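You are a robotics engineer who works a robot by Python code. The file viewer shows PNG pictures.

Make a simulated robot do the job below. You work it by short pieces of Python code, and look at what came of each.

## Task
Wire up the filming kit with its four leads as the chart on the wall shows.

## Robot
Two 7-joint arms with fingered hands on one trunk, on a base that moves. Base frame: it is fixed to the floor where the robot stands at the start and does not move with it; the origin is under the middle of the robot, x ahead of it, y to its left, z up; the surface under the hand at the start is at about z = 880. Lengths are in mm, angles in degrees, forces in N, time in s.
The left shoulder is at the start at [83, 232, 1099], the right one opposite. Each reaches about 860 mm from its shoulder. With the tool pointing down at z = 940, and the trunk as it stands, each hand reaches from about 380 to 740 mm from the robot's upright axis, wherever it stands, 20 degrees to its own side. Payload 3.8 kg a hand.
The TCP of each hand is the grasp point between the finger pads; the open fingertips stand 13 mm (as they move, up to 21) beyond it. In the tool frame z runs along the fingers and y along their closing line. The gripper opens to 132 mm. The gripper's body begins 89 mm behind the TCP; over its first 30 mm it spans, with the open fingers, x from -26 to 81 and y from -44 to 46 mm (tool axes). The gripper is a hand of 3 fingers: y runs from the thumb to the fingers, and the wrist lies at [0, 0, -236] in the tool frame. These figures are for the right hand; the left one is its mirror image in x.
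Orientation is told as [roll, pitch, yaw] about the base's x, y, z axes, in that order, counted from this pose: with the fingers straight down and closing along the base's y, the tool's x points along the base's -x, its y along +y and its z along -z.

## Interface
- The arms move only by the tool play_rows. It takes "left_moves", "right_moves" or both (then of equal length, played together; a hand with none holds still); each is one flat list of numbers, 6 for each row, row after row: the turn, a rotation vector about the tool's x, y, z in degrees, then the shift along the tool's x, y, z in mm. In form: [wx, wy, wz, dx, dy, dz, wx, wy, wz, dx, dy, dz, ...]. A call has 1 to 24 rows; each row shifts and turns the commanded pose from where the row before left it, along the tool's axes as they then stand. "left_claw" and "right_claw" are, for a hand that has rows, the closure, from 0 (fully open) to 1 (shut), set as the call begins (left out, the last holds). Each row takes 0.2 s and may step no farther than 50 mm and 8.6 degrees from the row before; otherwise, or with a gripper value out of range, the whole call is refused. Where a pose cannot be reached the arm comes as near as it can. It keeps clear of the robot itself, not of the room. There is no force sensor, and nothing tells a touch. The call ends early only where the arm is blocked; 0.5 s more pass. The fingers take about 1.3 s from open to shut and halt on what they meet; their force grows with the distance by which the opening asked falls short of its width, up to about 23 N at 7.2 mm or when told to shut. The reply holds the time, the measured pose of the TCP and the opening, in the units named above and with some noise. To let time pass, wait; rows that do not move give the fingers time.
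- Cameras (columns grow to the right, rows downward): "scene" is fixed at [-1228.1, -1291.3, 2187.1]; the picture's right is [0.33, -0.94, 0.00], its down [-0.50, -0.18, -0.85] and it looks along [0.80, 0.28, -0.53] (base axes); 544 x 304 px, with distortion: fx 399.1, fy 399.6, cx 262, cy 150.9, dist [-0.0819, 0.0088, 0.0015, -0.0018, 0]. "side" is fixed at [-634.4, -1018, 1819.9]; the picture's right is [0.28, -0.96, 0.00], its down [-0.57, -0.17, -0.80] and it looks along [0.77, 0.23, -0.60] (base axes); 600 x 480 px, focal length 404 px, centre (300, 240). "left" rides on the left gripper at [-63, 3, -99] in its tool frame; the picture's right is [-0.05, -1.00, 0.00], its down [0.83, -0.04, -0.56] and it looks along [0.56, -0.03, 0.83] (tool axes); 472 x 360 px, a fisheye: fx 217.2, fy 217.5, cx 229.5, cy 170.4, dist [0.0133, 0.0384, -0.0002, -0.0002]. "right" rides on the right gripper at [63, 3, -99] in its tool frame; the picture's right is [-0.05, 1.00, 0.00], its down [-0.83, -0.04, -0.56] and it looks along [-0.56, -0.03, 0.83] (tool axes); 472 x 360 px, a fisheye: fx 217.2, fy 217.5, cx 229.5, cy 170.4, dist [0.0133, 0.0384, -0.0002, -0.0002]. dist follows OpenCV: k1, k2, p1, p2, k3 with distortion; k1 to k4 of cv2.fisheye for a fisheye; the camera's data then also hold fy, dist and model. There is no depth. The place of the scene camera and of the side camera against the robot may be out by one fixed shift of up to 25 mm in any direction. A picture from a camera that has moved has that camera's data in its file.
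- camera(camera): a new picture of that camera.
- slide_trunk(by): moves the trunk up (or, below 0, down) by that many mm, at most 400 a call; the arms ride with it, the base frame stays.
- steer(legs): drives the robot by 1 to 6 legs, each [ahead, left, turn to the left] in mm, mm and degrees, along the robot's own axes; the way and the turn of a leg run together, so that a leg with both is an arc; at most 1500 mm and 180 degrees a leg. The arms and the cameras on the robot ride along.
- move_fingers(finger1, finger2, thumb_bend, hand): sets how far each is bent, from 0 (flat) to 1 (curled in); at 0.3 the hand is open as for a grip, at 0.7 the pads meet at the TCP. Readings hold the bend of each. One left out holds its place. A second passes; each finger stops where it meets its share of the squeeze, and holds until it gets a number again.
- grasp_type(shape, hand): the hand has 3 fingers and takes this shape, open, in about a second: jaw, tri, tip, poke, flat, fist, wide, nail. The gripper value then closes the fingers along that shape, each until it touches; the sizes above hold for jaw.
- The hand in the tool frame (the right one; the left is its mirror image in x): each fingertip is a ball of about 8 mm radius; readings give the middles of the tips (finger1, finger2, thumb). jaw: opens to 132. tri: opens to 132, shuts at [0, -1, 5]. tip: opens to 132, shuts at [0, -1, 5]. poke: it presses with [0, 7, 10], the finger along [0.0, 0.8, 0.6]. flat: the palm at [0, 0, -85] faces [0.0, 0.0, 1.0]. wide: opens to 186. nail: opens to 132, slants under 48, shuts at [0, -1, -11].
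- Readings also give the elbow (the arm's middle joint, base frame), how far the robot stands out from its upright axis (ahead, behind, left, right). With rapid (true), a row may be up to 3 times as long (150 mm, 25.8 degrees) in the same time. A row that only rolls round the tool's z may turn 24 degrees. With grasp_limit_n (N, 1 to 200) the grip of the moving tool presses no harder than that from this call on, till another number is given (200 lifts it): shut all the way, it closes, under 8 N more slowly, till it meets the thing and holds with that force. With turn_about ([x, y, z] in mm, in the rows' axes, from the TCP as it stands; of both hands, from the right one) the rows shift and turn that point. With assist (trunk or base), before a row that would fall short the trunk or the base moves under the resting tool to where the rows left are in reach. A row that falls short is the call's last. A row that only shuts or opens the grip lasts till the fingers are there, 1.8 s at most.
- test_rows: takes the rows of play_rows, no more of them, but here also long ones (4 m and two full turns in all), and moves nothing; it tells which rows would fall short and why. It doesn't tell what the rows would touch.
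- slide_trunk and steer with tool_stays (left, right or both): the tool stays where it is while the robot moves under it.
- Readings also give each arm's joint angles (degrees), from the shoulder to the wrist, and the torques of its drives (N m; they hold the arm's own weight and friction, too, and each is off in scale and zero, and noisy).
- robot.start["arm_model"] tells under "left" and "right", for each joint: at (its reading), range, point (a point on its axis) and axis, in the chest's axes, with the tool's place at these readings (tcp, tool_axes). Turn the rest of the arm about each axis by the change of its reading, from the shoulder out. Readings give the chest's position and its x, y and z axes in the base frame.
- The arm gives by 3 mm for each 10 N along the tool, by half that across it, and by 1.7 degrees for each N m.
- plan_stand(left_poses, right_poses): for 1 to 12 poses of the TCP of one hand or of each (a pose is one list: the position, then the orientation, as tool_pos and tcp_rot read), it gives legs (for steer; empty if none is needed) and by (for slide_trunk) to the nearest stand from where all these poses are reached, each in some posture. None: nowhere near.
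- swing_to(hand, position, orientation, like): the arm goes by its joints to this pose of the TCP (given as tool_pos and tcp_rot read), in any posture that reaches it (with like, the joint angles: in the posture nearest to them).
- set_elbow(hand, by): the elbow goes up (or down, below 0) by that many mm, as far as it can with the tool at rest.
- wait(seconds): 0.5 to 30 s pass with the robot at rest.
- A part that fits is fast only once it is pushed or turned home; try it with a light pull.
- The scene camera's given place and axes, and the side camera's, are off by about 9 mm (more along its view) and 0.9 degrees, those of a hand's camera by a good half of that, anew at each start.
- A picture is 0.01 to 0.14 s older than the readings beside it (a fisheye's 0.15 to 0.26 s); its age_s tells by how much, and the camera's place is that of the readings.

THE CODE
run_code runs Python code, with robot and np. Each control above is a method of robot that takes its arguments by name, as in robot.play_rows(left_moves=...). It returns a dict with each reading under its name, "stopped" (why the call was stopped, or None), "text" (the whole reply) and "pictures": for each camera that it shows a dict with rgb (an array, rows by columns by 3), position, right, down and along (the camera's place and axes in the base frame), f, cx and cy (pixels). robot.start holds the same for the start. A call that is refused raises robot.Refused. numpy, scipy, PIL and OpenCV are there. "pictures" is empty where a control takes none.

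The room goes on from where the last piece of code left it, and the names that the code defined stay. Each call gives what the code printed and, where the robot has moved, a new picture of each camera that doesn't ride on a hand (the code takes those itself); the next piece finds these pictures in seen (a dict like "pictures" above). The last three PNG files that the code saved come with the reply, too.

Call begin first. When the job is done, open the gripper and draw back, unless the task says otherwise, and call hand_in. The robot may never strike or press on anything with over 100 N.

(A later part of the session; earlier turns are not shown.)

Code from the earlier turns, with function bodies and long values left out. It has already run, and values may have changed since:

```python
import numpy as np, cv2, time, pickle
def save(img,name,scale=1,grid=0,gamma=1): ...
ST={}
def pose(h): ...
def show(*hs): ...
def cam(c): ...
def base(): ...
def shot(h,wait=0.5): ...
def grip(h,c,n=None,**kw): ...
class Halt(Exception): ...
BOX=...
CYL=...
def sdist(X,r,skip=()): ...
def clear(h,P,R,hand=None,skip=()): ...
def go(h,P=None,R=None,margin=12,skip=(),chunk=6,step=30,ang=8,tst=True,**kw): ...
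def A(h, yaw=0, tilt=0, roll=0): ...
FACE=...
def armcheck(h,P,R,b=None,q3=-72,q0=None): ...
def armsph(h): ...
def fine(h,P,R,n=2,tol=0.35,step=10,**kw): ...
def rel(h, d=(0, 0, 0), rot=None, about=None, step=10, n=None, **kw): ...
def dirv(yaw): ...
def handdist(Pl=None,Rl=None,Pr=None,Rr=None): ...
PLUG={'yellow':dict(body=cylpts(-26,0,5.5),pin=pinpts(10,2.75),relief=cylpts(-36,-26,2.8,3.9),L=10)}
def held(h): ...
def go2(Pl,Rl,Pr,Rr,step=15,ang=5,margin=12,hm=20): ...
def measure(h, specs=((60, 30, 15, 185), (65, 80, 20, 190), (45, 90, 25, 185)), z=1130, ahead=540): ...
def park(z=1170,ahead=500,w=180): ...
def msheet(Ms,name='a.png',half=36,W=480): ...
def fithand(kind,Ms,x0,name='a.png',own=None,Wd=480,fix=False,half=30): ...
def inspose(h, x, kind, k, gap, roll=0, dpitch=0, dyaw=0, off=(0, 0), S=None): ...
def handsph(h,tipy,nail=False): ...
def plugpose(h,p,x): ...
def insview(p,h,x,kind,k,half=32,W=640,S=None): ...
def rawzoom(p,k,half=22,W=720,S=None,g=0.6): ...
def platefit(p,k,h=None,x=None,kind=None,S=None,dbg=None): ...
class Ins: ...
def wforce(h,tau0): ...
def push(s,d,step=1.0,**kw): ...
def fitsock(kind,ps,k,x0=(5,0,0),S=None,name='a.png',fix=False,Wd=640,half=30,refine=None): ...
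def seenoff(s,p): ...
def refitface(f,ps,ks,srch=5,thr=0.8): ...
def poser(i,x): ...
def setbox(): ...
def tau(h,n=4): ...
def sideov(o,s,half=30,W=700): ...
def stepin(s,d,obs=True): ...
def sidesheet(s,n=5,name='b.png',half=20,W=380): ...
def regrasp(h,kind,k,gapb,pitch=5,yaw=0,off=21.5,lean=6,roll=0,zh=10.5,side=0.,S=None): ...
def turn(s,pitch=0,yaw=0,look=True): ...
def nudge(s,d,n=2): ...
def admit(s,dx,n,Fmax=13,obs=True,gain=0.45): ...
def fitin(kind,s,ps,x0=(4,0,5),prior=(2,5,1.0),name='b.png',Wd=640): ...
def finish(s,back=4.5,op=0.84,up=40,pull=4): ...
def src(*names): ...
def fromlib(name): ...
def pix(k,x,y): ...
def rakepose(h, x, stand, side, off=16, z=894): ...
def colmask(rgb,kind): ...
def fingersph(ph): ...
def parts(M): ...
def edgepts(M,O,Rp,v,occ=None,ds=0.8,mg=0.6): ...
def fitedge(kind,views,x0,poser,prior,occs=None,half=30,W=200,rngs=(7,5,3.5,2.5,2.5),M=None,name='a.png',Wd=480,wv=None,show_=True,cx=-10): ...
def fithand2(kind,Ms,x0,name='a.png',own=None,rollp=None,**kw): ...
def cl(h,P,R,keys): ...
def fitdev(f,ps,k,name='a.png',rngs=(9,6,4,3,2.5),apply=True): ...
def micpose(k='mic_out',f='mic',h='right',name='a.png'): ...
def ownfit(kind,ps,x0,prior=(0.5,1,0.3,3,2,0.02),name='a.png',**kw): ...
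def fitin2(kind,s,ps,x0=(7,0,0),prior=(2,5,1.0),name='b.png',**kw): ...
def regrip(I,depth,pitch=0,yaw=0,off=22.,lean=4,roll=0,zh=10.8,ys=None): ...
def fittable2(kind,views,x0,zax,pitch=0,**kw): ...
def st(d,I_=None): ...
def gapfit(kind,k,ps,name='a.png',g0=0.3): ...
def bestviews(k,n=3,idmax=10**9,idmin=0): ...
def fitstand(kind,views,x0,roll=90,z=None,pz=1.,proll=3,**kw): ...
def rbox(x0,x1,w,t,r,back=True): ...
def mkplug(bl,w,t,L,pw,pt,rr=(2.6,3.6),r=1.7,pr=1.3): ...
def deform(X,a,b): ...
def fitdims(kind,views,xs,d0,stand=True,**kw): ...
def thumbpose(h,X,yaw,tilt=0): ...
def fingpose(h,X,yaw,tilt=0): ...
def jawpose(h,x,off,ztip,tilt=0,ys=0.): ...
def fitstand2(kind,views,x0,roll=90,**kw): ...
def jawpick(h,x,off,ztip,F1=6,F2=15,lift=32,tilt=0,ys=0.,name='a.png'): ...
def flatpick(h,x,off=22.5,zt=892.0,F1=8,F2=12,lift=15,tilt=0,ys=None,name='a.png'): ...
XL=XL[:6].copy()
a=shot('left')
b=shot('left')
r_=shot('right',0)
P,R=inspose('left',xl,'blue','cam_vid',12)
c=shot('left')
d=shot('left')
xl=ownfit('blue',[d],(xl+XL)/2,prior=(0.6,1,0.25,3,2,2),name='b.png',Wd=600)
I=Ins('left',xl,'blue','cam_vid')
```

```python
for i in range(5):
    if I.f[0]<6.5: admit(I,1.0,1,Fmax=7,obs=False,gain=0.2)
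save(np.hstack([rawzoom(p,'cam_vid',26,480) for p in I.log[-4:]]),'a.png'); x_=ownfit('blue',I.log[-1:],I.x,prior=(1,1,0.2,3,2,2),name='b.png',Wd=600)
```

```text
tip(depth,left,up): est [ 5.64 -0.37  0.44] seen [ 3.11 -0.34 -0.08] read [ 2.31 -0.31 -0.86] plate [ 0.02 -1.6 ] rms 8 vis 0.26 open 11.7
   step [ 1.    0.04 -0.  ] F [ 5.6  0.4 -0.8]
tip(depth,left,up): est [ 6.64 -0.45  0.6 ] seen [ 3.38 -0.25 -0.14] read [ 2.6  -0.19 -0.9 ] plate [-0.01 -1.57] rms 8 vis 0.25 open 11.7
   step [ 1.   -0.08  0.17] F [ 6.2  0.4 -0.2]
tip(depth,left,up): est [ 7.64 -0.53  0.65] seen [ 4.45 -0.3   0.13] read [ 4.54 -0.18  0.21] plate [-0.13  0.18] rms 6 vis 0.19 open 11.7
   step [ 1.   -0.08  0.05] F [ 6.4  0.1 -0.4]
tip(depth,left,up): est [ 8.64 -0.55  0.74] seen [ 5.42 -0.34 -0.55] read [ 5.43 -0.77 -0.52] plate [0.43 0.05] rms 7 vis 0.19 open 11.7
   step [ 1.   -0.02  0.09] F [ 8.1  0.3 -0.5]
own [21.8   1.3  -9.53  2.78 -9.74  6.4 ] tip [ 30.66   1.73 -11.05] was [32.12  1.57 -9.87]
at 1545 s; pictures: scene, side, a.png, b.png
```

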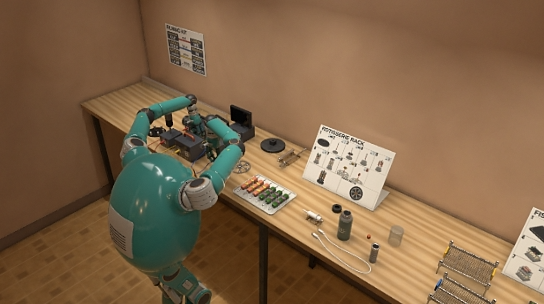

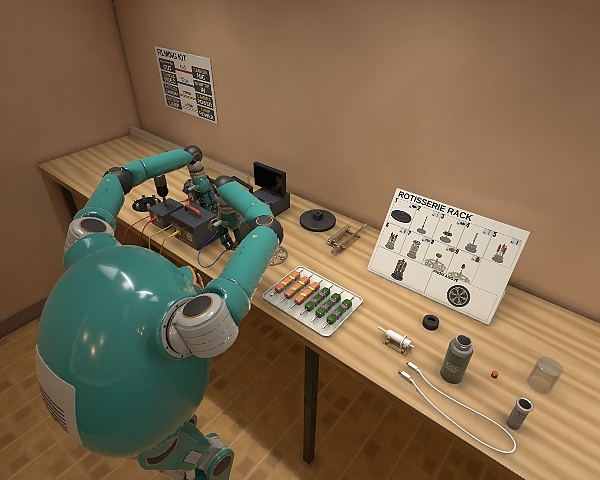

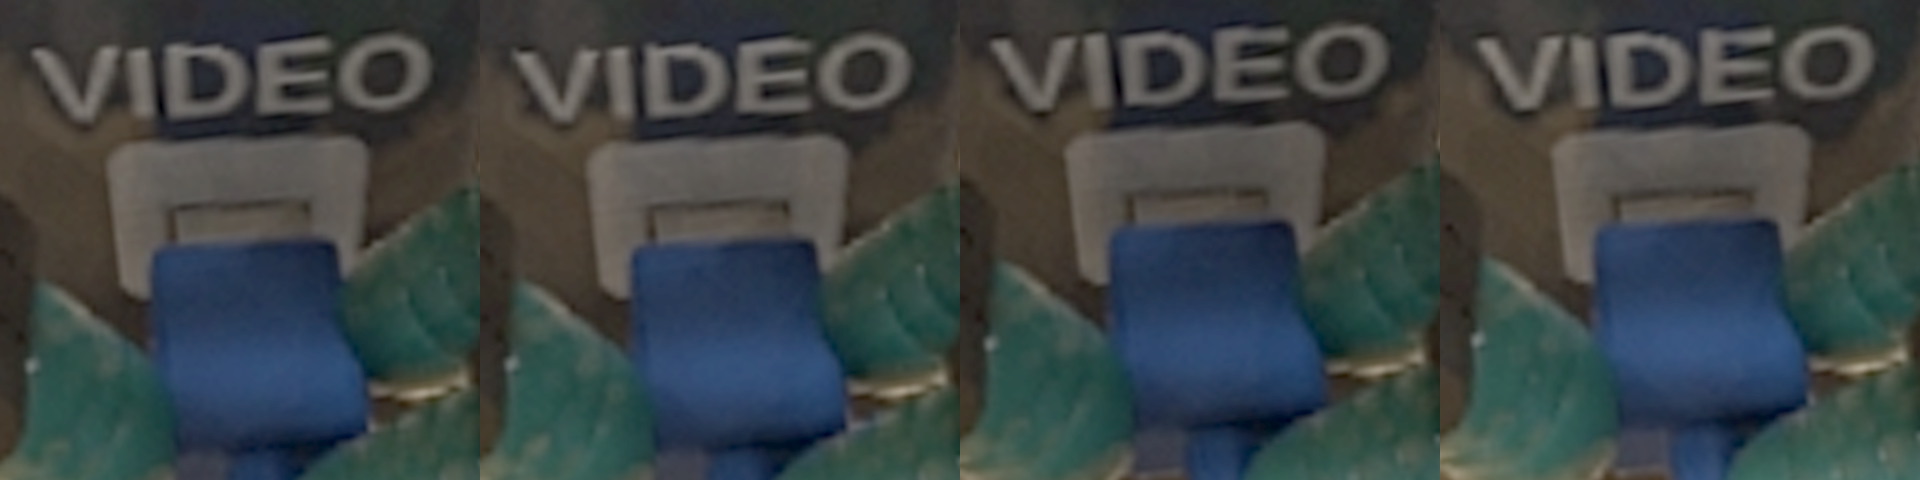

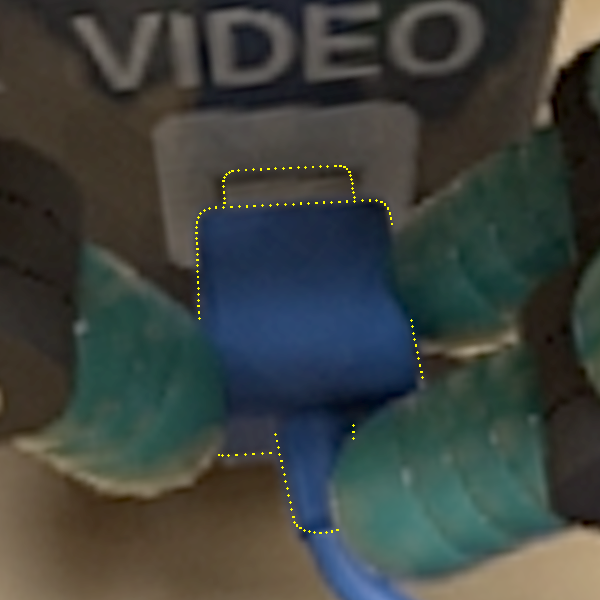

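```python
st((-2.2,0,-0.6)); st((0,0,-0.8)); print(fitin2('blue',I,I.log[-1:],(4,0,-3),prior=(2,5,5),show_=False))
st((0,0,-0.7)); print(fitin2('blue',I,I.log[-1:],(4,0,-2),prior=(2,5,5),name='a.png',Wd=600)); x_=ownfit('blue',I.log[-1:],x_,prior=(1,1,0.2,3,3,2),name='b.png',Wd=600)
```

```text
tip(depth,left,up): est [ 6.44 -0.55  0.14] seen [ 4.85 -0.18 -0.33] read [ 4.58 -0.02 -0.58] plate [-0.14 -0.54] rms 7 vis 0.20 open 11.7
   step (-2.2, 0, -0.6) F [ 5.7  0.6 -0.4]
tip(depth,left,up): est [ 6.44 -0.55 -0.66] seen [ 5.76 -0.19 -1.73] read [ 5.79  0.35 -1.74] plate [-0.54  0.02] rms 7 vis 0.20 open 11.7
   step (0, 0, -0.8) F [ 4.5  0.3 -1.4]
[ 3.90968769  0.43181895 -1.1740357 ]
tip(depth,left,up): est [ 6.44 -0.55 -1.36] seen [ 5.89 -0.09 -2.21] read [ 5.93  0.5  -2.21] plate [-0.6   0.04] rms 7 vis 0.20 open 11.7
   step (0, 0, -0.7) F [ 5.5  0.7 -1.6]
[ 3.90109636  0.29572178 -0.44645683]
own [22.67  1.13 -9.51  2.57 -8.27  6.7 ] tip [ 31.57   1.53 -10.81] was [ 30.66   1.73 -11.05]
at 1550 s; pictures: scene, side, a.png, b.png
```

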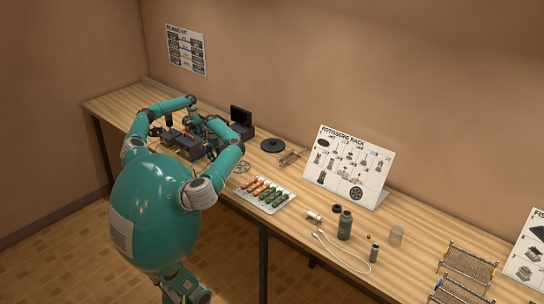

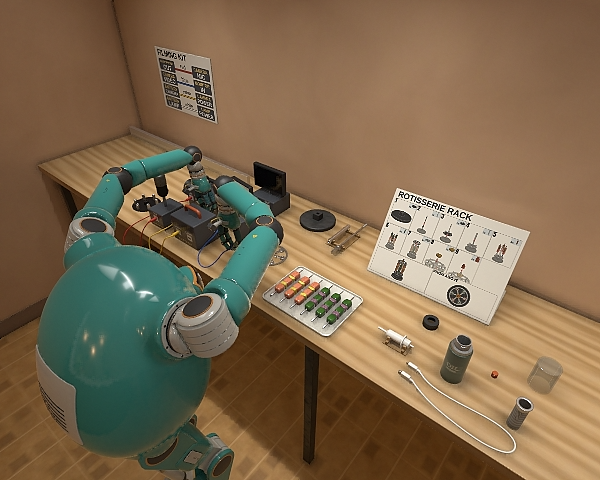

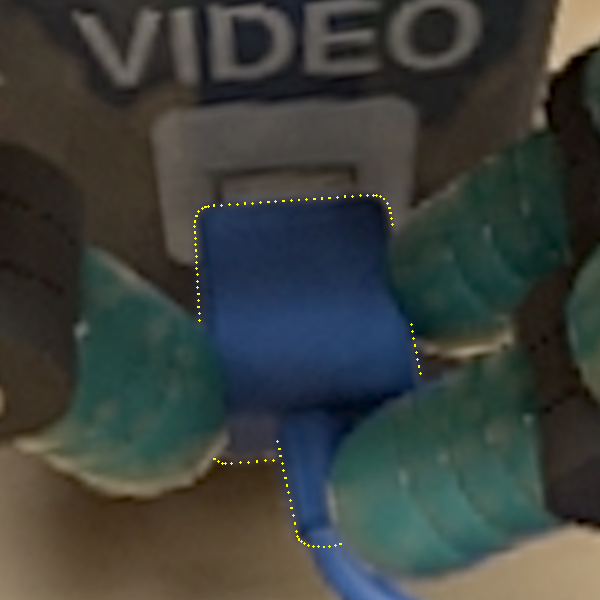

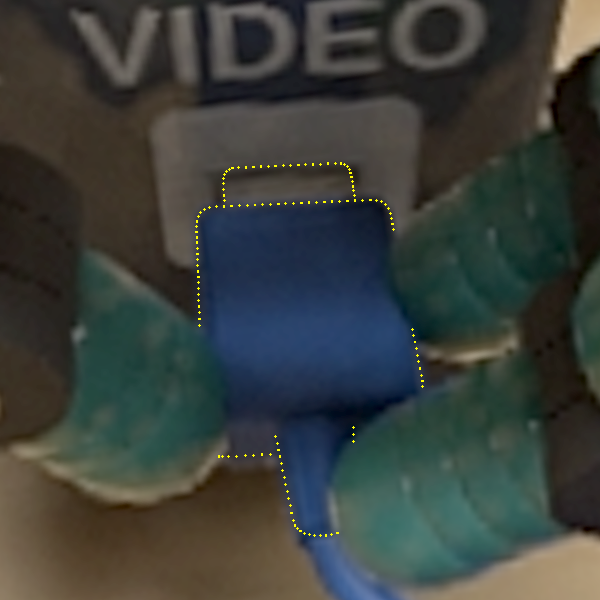

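```python
st((-1.8,0,0.4)); grip('left',0.81); I.look(False); print(ST['left_opening'])
xs=fitin2('blue',I,I.log[-1:],(3.9,0,0),prior=(2,5,5),name='a.png',Wd=600); print(xs)
```

```text
tip(depth,left,up): est [ 4.64 -0.55 -0.96] seen [ 4.37 -0.58 -1.41] read [ 4.62  0.2  -1.22] plate [-0.79  0.44] rms 7 vis 0.21 open 11.6
   step (-1.8, 0, 0.4) F [ 1.3  0.2 -1.6]
tip(depth,left,up): est [ 4.64 -0.55 -0.96] seen [ 4.3  -0.52 -1.51] read [ 4.72  0.34 -1.17] plate [-0.89  0.78] rms 8 vis 0.42 open 23.6
23.6
[ 3.50348352  4.84017379 -0.54821485]
at 1553 s; pictures: scene, side, a.png
```

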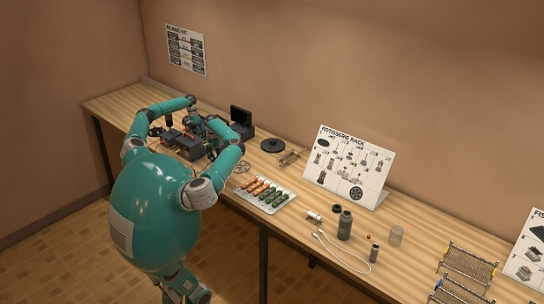

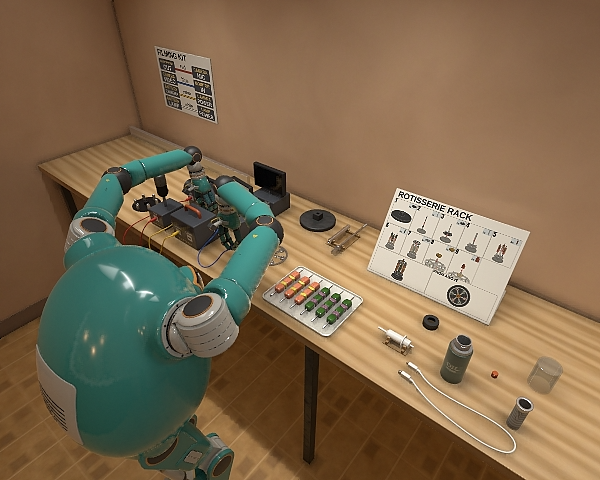

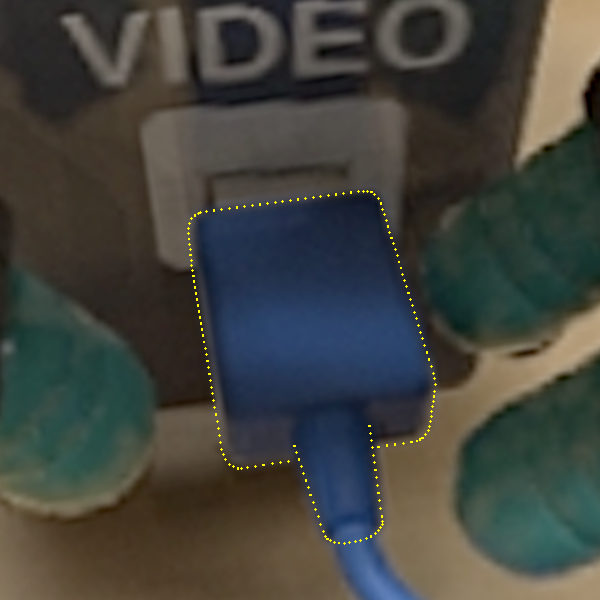

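```python
def regrip(I,depth,pitch=0,yaw=0,off=22.,lean=4,roll=0,zh=10.8,ys=None,F=(6,200)):
    h=I.h; L=PLUG[I.kind]['L']; P,R,x=regrasp(h,I.kind,I.k,L-depth,pitch,yaw,off,lean,roll,zh,S=I.S)
    if ys is not None: P=P-(R@A(h).T)[:,1]*(ys-x[1]); x[1]=ys
    c=clear(h,P,R,skip=('table',)); print('clear now',c,'when home',clear(h,P+dirv(I.S[1])*(L-depth),R,hand=(16. if I.kind=='blue' else 12.,ST[h+'_shape']=='nail'),skip=('table',)))
    if c[0]<1: raise Halt('too near')
    J=Ins(h,x,I.kind,I.k,roll,pitch,yaw); J.S=I.S; J.look(); J.to(-depth,step=1.5); J.to(-depth,step=1.5); J.tau0=tau(h)
    for f in F: grip(h,1.0,grasp_limit_n=f); J.look(False); print(wforce(h,J.tau0).round(1),ST[h+'_fingertips'])
    return J
I.S=(I.S[0]+[0.2,0.7,0],I.S[1])
J=regrip(I,3.6,0,4.5,off=22.5,lean=4,zh=-4.8,ys=0.6)
print(fitin2('blue',J,J.log[-1:],(3.6,4,0),prior=(2,5,5),name='a.png',Wd=600)); x_=ownfit('blue',J.log[-1:],J.x,prior=(1,1,0.3,3,3,3),name='b.png',Wd=600)
```

```text
clear now (5.1, 'yplug', [0, -33, -10]) when home (0.6, 'cam', [12, 22, -3])
tip(depth,left,up): est [ 3.44 -1.3   1.44] seen [ 3.44 -1.3   1.44] read [ 3.66 -1.03  1.63] plate [-0.29  0.42] rms 8 vis 0.39 open 23.5
tip(depth,left,up): est [ 3.77  0.1  -0.45] seen [ 4.    0.15 -0.83] read [ 3.9   0.24 -0.91] plate [-0.1  -0.17] rms 9 vis 0.45 open 23.5
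tip(depth,left,up): est [ 3.69 -0.13  0.12] seen [ 3.67 -0.12  0.18] read [ 3.82 -0.34  0.3 ] plate [0.24 0.28] rms 10 vis 0.43 open 23.5
tip(depth,left,up): est [ 3.69 -0.13  0.12] seen [3.76 0.77 0.35] read [ 3.81 -0.17  0.25] plate [ 0.95 -0.05] rms 9 vis 0.25 open 11.1
[ 0.3 -0.5 -0.1] [[-11.6, 10.4, 5.1], [12.0, 17.5, 4.9], [-0.4, -16.2, 4.6]]
tip(depth,left,up): est [ 3.69 -0.13  0.12] seen [3.72 0.94 0.2 ] read [ 3.78 -0.    0.13] plate [ 0.95 -0.01] rms 10 vis 0.24 open 11.4
[ 0.6 -1.2  0.2] [[-11.6, 10.4, 5.1], [12.0, 17.5, 4.9], [-0.5, -13.5, 4.8]]
[5.10609999 5.58068373 6.61018273]
own [ 22.15  -0.16  -6.63   1.4  -11.04   2.49] tip [30.98  0.05 -8.36] was [31.48  0.6  -7.  ]
at 1561 s; pictures: scene, side, a.png, b.png
```

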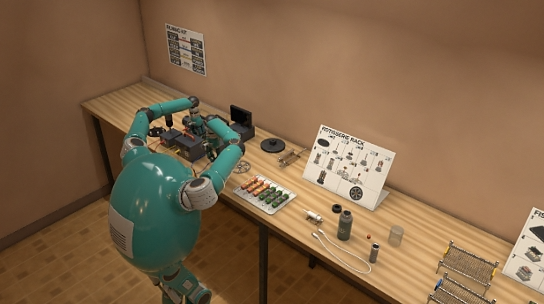

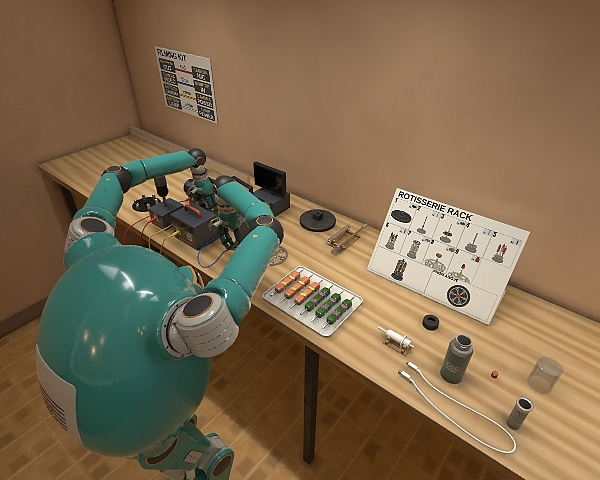

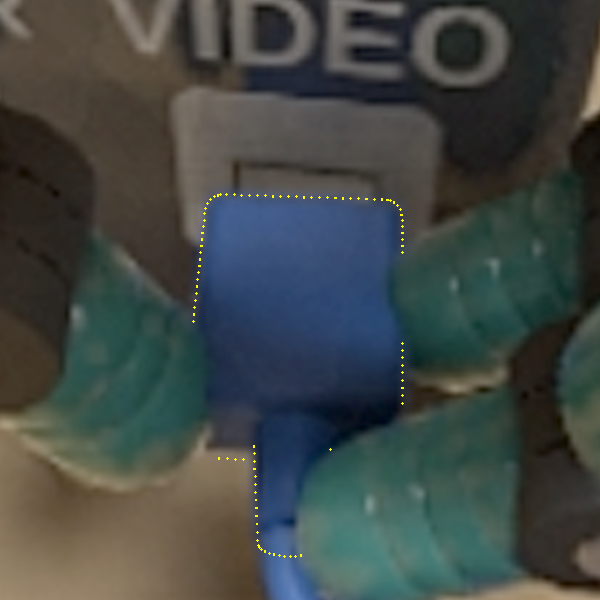

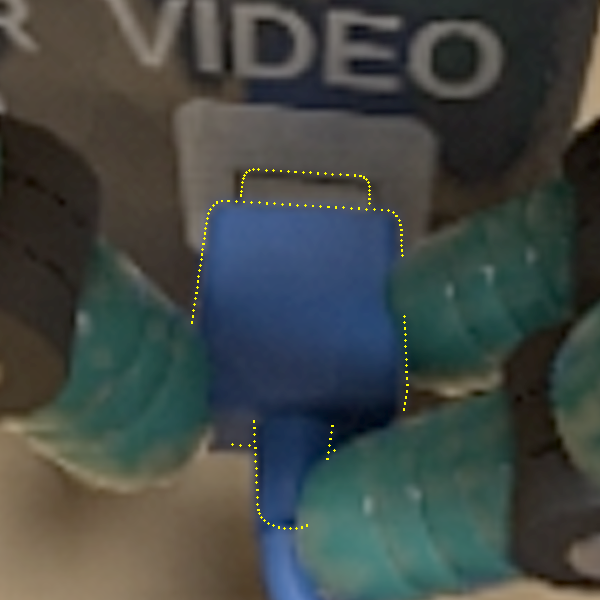

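```python
turn(J,0,-3); turn(J,0,-2.3); print(fitin2('blue',J,J.log[-1:],(3.8,0,0),prior=(2,5,0.5),show_=False))
for i in range(8):
    admit(J,1.2,1,Fmax=13,obs=False,gain=0.15)
    if J.f[0]>13: break
J.sheet(4,'a.png',26,480); print(fitin2('blue',J,J.log[-1:],(7,0,0),prior=(3,5,0.5),name='b.png',Wd=600))
```

```text
tip(depth,left,up): est [ 3.68 -0.32  0.12] seen [ 3.7   0.38 -0.07] read [ 3.32 -0.47 -0.54] plate [ 0.81 -0.84] rms 8 vis 0.26 open 11.4
   force [-0.1 -1.4  0.2]
tip(depth,left,up): est [ 3.67 -0.47  0.12] seen [ 3.75  0.29 -0.27] read [ 3.68 -0.43 -0.37] plate [ 0.72 -0.16] rms 7 vis 0.24 open 11.4
   force [-0.1 -1.6 -0.3]
[3.80171844 0.99746672 0.0949591 ]
tip(depth,left,up): est [ 4.87 -0.19  0.19] seen [ 3.77  0.47 -0.29] read [ 4.15 -0.5   0.04] plate [0.99 0.71] rms 7 vis 0.22 open 11.4
   step [1.2  0.28 0.08] F [ 2.9 -1.4  0.2]
tip(depth,left,up): est [6.07 0.02 0.16] seen [ 3.89  0.74 -0.48] read [ 4.28 -0.2  -0.14] plate [0.96 0.74] rms 7 vis 0.22 open 11.4
   step [ 1.2   0.21 -0.03] F [ 5.1 -0.2  0.1]
tip(depth,left,up): est [7.27 0.05 0.15] seen [ 3.77  0.49 -0.63] read [ 3.54  0.78 -0.85] plate [-0.3  -0.44] rms 7 vis 0.24 open 11.4
   step [ 1.2   0.03 -0.02] F [ 6.5 -0.5 -0.3]
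tip(depth,left,up): est [8.47 0.12 0.2 ] seen [ 4.01  0.46 -0.24] read [ 4.01  0.87 -0.22] plate [-0.42  0.03] rms 7 vis 0.21 open 11.4
   step [1.2  0.07 0.05] F [ 9.2 -0.6 -0.5]
tip(depth,left,up): est [9.67 0.21 0.27] seen [ 4.63  0.63 -0.22] read [ 4.06  0.42 -0.78] plate [ 0.18 -1.14] rms 7 vis 0.23 open 11.4
   step [1.2  0.09 0.07] F [10.8  0.2  0.2]
tip(depth,left,up): est [10.87  0.18  0.23] seen [ 5.28  0.99 -0.72] read [ 6.08 -0.52 -0.04] plate [1.55 1.52] rms 6 vis 0.18 open 11.4
   step [ 1.2  -0.03 -0.03] F [11.8 -0.2 -0.5]
tip(depth,left,up): est [12.07  0.2   0.31] seen [ 6.32  1.52 -1.  ] read [ 6.98  0.24 -0.43] plate [1.32 1.28] rms 6 vis 0.16 open 11.5
   step [1.2  0.03 0.07] F [12.1  1.3 -0.2]
tip(depth,left,up): est [13.27  0.01  0.33] seen [ 7.08  1.54 -1.74] read [ 7.7   0.34 -1.21] plate [1.23 1.19] rms 6 vis 0.16 open 11.5
   step [ 1.2  -0.2   0.02] F [11.9  0.8 -0.3]
[ 7.80951954 -1.41904923  0.2409056 ]
at 1576 s; pictures: scene, side, a.png, b.png
```

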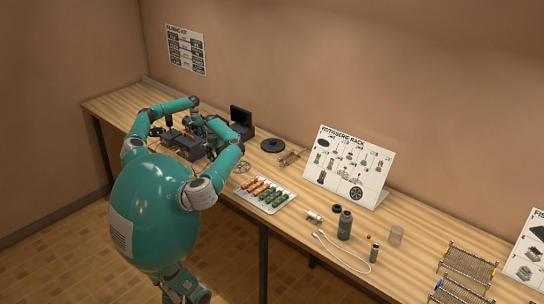

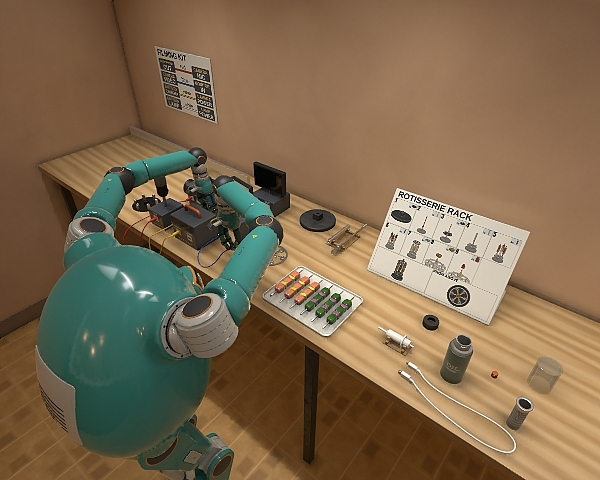

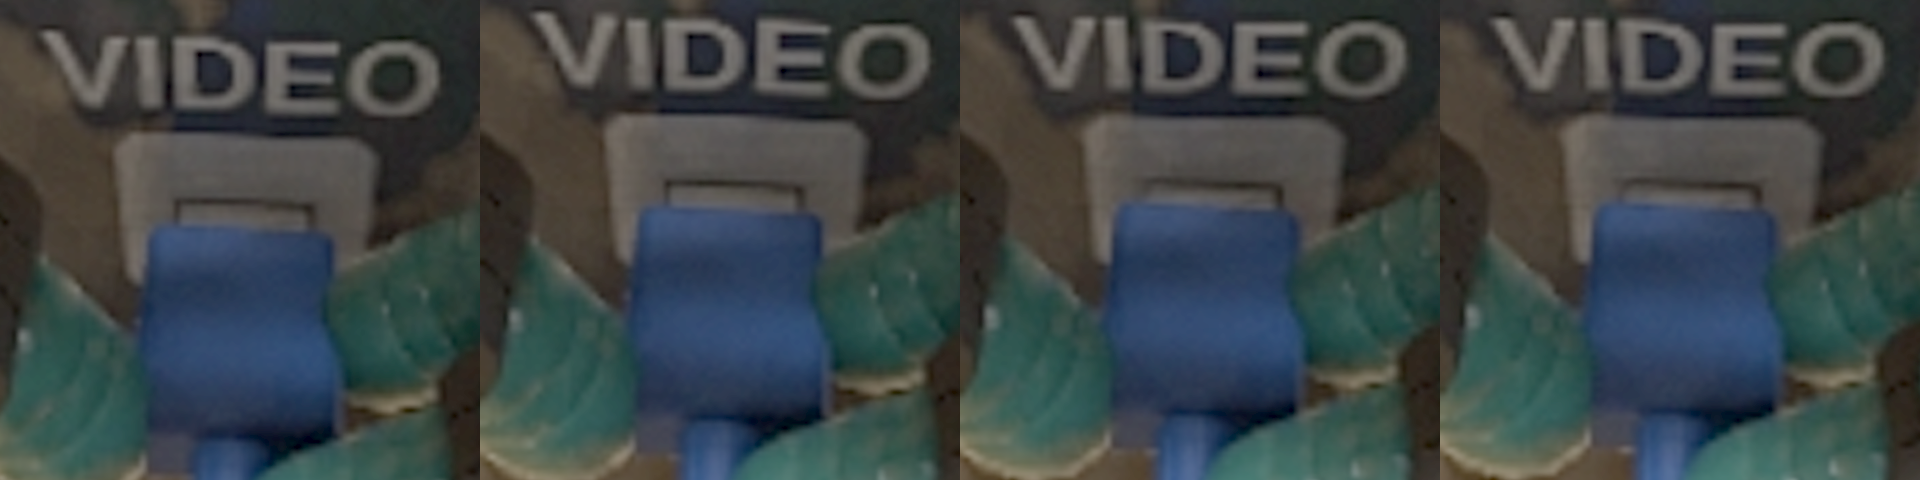

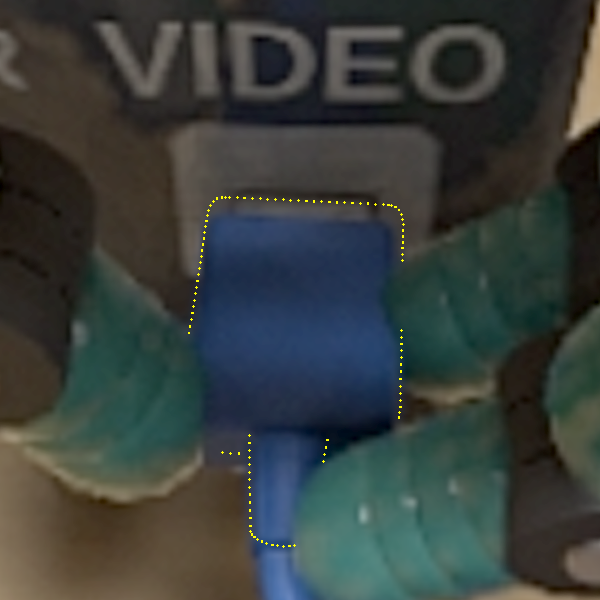

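```python
st((-4.5,-0.3,0.2),J)
print([k for k in ST if 'bend' in k.lower() or 'finger' in k.lower()],ST.get('right_bends'))
R=A('right',0,0,-50); P=np.array([535,-255,905.]); print(clear('right',P,R),handdist(None,None,P,R),armcheck('right',P,R))
go('right',[535,-265,945],A('right',0,0,-25),step=8,ang=5); go('right',P+[0,0,20],R,step=8,ang=5,margin=8); held('right')
a=fine('right',P+[0,0,5],R,n=1); t0=tau('right',2); rel('right',[0,0,-5],step=2); b=shot('right'); print(b['toolf'][0],wforce('right',t0).round(1)); show('right')
save(np.hstack([q['rgb'][::-1,::-1] for q in(a,b)]),'a.png',1.8,gamma=0.7)
```

```text
tip(depth,left,up): est [ 8.77 -0.29  0.53] seen [ 6.63  1.2  -1.16] read [ 7.47 -0.95 -0.47] plate [2.2  1.57] rms 5 vis 0.17 open 11.5
   step (-4.5, -0.3, 0.2) F [ 4.4 -1.1 -0.8]
['left_bend', 'left_fingertips', 'right_bend', 'right_fingertips'] None
(4.1, 'table', [0, -48, -41]) 208.1 ([83, 28, -72, 87, 93, -39, -24], np.float64(0.0), [432.0, -715.0, 1084.0], 98, 'skew')
[ 534.1252839  -255.73007741  904.17478871] [ 0.2 -0.2  0.1]
right pos [ 535.5 -256.   903.3] rpy [50.4 -0.2  0.2] open 3.4 q [77, 26, -64, 87, 87, -45, -25] elb [ 422. -713. 1054.]
base [  75. -438.] 0.2 trunk [-460.0, 21.0] t 1586.7
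at 1587 s; pictures: scene, side, a.png
```

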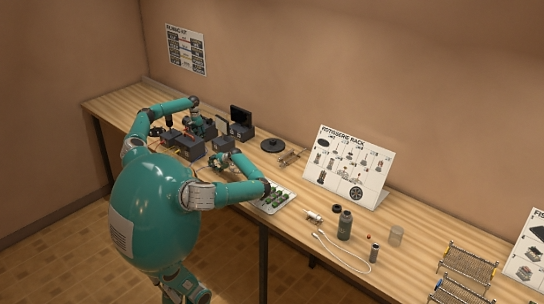

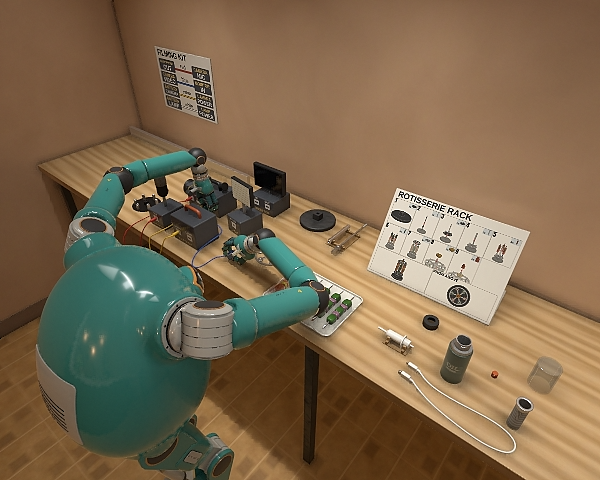

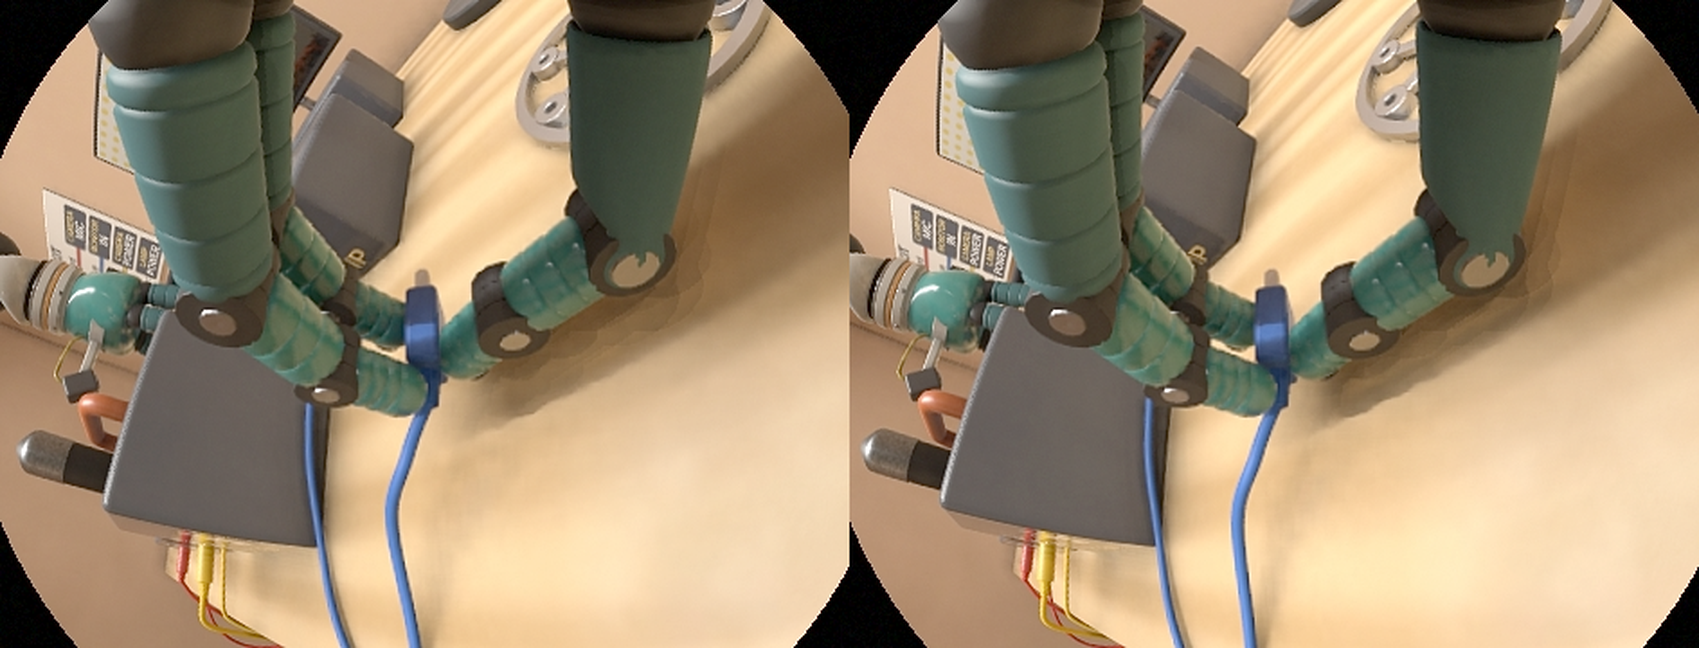

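```python
for h in ('left','right'):
    print(h, pose(h))
print(base())
print({k:ST[k] for k in ST if 'bend' in k or 'open' in k})
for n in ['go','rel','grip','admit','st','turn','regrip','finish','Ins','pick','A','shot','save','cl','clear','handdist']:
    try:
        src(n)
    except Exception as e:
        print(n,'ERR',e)
```

```text
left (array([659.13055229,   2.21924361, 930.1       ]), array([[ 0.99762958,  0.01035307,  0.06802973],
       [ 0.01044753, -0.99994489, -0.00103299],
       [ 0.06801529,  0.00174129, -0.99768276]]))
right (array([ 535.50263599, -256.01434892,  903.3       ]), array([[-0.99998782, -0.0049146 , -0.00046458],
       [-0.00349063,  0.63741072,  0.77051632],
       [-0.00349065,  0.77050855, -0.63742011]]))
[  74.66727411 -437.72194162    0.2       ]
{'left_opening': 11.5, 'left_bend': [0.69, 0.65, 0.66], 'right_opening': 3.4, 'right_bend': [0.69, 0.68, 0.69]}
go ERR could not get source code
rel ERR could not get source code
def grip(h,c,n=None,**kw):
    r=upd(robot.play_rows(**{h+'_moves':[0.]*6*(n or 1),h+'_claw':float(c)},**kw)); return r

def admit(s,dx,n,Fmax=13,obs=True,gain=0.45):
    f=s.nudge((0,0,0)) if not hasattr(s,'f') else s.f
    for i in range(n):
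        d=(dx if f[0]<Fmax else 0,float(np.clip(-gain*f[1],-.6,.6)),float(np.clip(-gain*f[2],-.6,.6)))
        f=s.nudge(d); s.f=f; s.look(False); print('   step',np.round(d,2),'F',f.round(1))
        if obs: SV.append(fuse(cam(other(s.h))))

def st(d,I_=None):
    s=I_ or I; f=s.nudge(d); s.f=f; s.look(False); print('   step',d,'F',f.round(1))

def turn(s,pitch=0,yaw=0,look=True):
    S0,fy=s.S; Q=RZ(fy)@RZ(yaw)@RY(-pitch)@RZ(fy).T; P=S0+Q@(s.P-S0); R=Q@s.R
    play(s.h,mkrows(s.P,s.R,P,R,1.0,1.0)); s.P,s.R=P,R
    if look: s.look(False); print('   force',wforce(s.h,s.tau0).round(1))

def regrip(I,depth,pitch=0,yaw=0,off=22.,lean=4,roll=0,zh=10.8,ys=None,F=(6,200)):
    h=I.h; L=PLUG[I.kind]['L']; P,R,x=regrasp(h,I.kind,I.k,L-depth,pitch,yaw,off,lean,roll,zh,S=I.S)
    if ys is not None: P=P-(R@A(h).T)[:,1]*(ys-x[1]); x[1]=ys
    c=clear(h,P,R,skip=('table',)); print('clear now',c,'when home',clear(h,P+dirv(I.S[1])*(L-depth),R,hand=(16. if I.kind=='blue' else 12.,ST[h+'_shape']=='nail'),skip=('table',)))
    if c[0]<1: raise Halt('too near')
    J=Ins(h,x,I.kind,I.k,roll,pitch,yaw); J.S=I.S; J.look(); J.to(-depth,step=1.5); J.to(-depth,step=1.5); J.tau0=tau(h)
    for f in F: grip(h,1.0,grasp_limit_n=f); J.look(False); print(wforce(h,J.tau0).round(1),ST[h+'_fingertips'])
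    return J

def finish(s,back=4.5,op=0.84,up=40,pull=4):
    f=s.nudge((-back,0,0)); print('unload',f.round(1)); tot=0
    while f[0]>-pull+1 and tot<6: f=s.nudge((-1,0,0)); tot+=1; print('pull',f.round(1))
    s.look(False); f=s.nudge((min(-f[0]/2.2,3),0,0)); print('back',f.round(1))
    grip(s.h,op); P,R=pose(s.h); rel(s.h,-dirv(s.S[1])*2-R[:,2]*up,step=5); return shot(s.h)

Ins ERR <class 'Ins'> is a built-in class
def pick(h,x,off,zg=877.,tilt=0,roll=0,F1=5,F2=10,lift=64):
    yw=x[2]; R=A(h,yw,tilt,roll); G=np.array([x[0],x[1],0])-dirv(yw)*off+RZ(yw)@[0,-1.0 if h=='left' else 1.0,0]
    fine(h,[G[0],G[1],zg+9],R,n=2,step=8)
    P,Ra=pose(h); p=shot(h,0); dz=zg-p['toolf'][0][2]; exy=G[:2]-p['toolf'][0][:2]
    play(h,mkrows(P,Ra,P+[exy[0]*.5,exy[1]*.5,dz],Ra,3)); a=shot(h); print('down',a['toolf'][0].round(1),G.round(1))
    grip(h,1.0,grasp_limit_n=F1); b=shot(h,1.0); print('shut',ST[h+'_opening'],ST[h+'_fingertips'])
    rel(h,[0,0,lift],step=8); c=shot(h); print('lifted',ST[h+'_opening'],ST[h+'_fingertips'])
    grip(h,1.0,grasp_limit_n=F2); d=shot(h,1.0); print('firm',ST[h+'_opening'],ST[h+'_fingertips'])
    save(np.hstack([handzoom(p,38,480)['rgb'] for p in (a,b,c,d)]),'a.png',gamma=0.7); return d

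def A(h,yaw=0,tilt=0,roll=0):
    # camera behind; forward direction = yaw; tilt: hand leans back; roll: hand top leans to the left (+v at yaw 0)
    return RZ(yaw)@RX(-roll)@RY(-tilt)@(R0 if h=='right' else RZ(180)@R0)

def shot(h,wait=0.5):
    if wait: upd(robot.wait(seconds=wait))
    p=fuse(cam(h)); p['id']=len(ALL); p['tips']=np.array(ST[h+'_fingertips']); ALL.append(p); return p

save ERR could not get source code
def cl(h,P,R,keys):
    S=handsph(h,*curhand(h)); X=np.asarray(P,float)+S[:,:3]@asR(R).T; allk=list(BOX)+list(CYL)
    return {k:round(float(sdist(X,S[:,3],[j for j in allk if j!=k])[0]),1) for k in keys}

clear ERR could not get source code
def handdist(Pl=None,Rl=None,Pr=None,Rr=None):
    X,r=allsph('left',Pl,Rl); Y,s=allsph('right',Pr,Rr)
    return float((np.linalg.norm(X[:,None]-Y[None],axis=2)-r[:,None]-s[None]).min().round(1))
at 1587 s; pictures: none, as the robot has not moved
```

```python
import inspect
print(BOX); print(CYL); print(FACE)
pl=shot('left',0); pr=shot('right',0); ps=cam('side')
from PIL import Image
Image.fromarray(np.hstack([pl['rgb'],pr['rgb']]).astype(np.uint8)).resize((1888,720),Image.LANCZOS).save('a.png')
Image.fromarray(ps['rgb'].astype(np.uint8)).resize((1500,1200),Image.LANCZOS).save('b.png')
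```

```text
{'table': (420, 1050, -3000, 1090, 800, 880.0, 0), 'wall': (1048, 1200, -3000, 1200, 0, 3000, 0), 'lwall': (-900, 1200, 1095, 1300, 0, 3000, 0), 'bat': (np.float64(487.2270822213778), np.float64(594.2270822213778), np.float64(-127.76885047062359), np.float64(9.231149529376417), 880.0, 989, np.float64(0.14045654841977612)), 'bath': (534, 551, -108, -14, 880.0, 1023, 0), 'mic': (np.float64(487.7884497341621), np.float64(594.7884497341621), np.float64(77.62791439704407), np.float64(164.62791439704407), 880.0, 956, 2.2), 'micpost': (np.float64(535.2884497341621), np.float64(547.2884497341621), np.float64(115.12791439704407), np.float64(127.12791439704407), 880.0, 1010, 0), 'cam': (np.float64(681.521617000122), np.float64(791.521617000122), np.float64(-18.998422708225192), np.float64(166.00157729177482), 880.0, 983, np.float64(1.2748858711789635)), 'camh': (720, 752, -34, 125, 880.0, 1030, 0), 'lens': (695, 770, 161, 228, 880.0, 968, 0), 'lamp': (np.float64(651.1731357778355), np.float64(758.1731357778355), np.float64(-204.98616375887715), np.float64(-117.98616375887715), 880.0, 956, -7.6), 'lpost': (np.float64(698.6731357778355), np.float64(710.6731357778355), np.float64(-167.48616375887715), np.float64(-155.48616375887715), 880.0, 1012, 0), 'panel': (np.float64(696.1731357778355), np.float64(713.1731357778355), np.float64(-221.48616375887715), np.float64(-101.48616375887715), 1008, 1097, -7.6), 'mon': (np.float64(832.3437751295153), np.float64(939.3437751295153), np.float64(-196.0364456349896), np.float64(-69.0364456349896), 880.0, 958, np.float64(1.0317130516394544)), 'scr': (876, 897, -217, -50, 973, 1080, 1), 'rail': (958.5, 976, 77, 1090, 880.0, 931, 0), 'tray': (452, 664, -753, -479, 880, 893, 0), 'tool': (828, 1010, -549, -463, 880, 912, 0), 'valve': (548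, 598, -953, -875, 880, 920, 0), 'shaft': (783, 830, -540, -521, 880, 905, 0), 'skew': (470, 645, -740, -490, 880, 914, 0), 'valve2': (567, 580, -963, -838, 880, 908, 0), 'rack1': (440, 660, -1750, -1470, 880, 1000, 0), 'rack2': (640, 900, -1750, -1410, 880, 1000, 0), 'sign0': (799.0, 1000, -900, -670, 880, 900, 0), 'signr0': (805.0, 1000, -1095, -900, 880, 900, 0), 'sign1': (811.0, 1000, -900, -670, 900, 920, 0), 'signr1': (817.0, 1000, -1095, -900, 900, 920, 0), 'sign2': (823.0, 1000, -900, -670, 920, 940, 0), 'signr2': (829.0, 1000, -1095, -900, 920, 940, 0), 'sign3': (835.0, 1000, -900, -670, 940, 960, 0), 'signr3': (841.0, 1000, -1095, -900, 940, 960, 0), 'sign4': (847.0, 1000, -900, -670, 960, 980, 0), 'signr4': (853.0, 1000, -1095, -900, 960, 980, 0), 'sign5': (859.0, 1000, -900, -670, 980, 1000, 0), 'signr5': (865.0, 1000, -1095, -900, 980, 1000, 0), 'sign6': (871.0, 1000, -900, -670, 1000, 1020, 0), 'signr6': (877.0, 1000, -1095, -900, 1000, 1020, 0), 'sign7': (883.0, 1000, -900, -670, 1020, 1040, 0), 'signr7': (889.0, 1000, -1095, -900, 1020, 1040, 0), 'sign8': (895.0, 1000, -900, -670, 1040, 1060, 0), 'signr8': (901.0, 1000, -1095, -900, 1040, 1060, 0), 'sign9': (907.0, 1000, -900, -670, 1060, 1080, 0), 'signr9': (913.0, 1000, -1095, -900, 1060, 1080, 0), 'sign10': (919.0, 1000, -900, -670, 1080, 1100, 0), 'signr10': (925.0, 1000, -1095, -900, 1080, 1100, 0), 'sign11': (931.0, 1000, -900, -670, 1100, 1120, 0), 'signr11': (937.0, 1000, -1095, -900, 1100, 1120, 0), 'sign12': (943.0, 1000, -900, -670, 1120, 1140, 0), 'signr12': (949.0, 1000, -1095, -900, 1120, 1140, 0), 'sign13': (955.0, 1000, -900, -670, 1140, 1160, 0), 'signr13': (961.0, 1000, -1095, -900, 1140, 1160, 0), 'yplug': (np.float64(656.0447617500561), np.float64(682.0447617500561), np.float64(42.88241767246035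), np.float64(54.38241767246035), 919.5, 930.5, 1.3), 'yplug2': (np.float64(627.0447617500561), np.float64(656.0447617500561), np.float64(44.88241767246035), np.float64(55.38241767246035), 918, 929, 1.3), 'rplug': (np.float64(640.0372669783975), np.float64(680.0372669783975), np.float64(133.58813513711192), np.float64(145.58813513711192), 919.5, 930.5, 1.3), 'rplug2': (np.float64(447.82788370619386), np.float64(487.82788370619386), np.float64(113.07416661086175), np.float64(125.07416661086175), 919.5, 930.5, 2), 'yplug3': (np.float64(442.1463161887276), np.float64(487.1463161887276), np.float64(-31.887984213393366), np.float64(-20.887984213393366), 919.5, 930.5, 0)}
{'michead': (np.float64(541.2884497341621), np.float64(121.12791439704407), 22, 1005, 1112), 'disc': (562, 309, 62, 880, 920), 'wheel': (647, -364, 64, 880.0, 890), 'stand': (935, -360, 78, 880.0, 930), 'nut': (680, 335.5, 16, 880, 894), 'knob': (895, 57, 10, 880.0, 900), 'ring': (704, -954, 24, 880, 903), 'bottle': (572, -1075, 30, 880, 1022), 'shaker': (534, -1243, 19, 880, 978), 'glass': (693, -1265, 30, 880, 960), 'cap': (643, -1163, 9, 880, 903)}
{'bat': {'u': np.float64(487.22871383162516), 'v': -60, 'yaw': np.float64(0.14045654841977612), 'w': 70, 'ref': 15}, 'mic': {'u': 487.8, 'v': 119.8, 'yaw': 2.2, 'w': 45, 'ref': 20}, 'cam': {'u': np.float64(681.5953044510818), 'v': np.float64(69.57854405648973), 'yaw': np.float64(1.2748858711789635), 'w': 95, 'ref': 29}, 'lamp': {'u': np.float64(651.5644411933304), 'v': -155, 'yaw': -7.6, 'w': 42, 'ref': 18}, 'mon': {'u': np.float64(832.3254397099537), 'v': -132, 'yaw': np.float64(1.0317130516394544), 'w': 62, 'ref': 39}}
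at 1587 s; pictures: a.png, b.png
```

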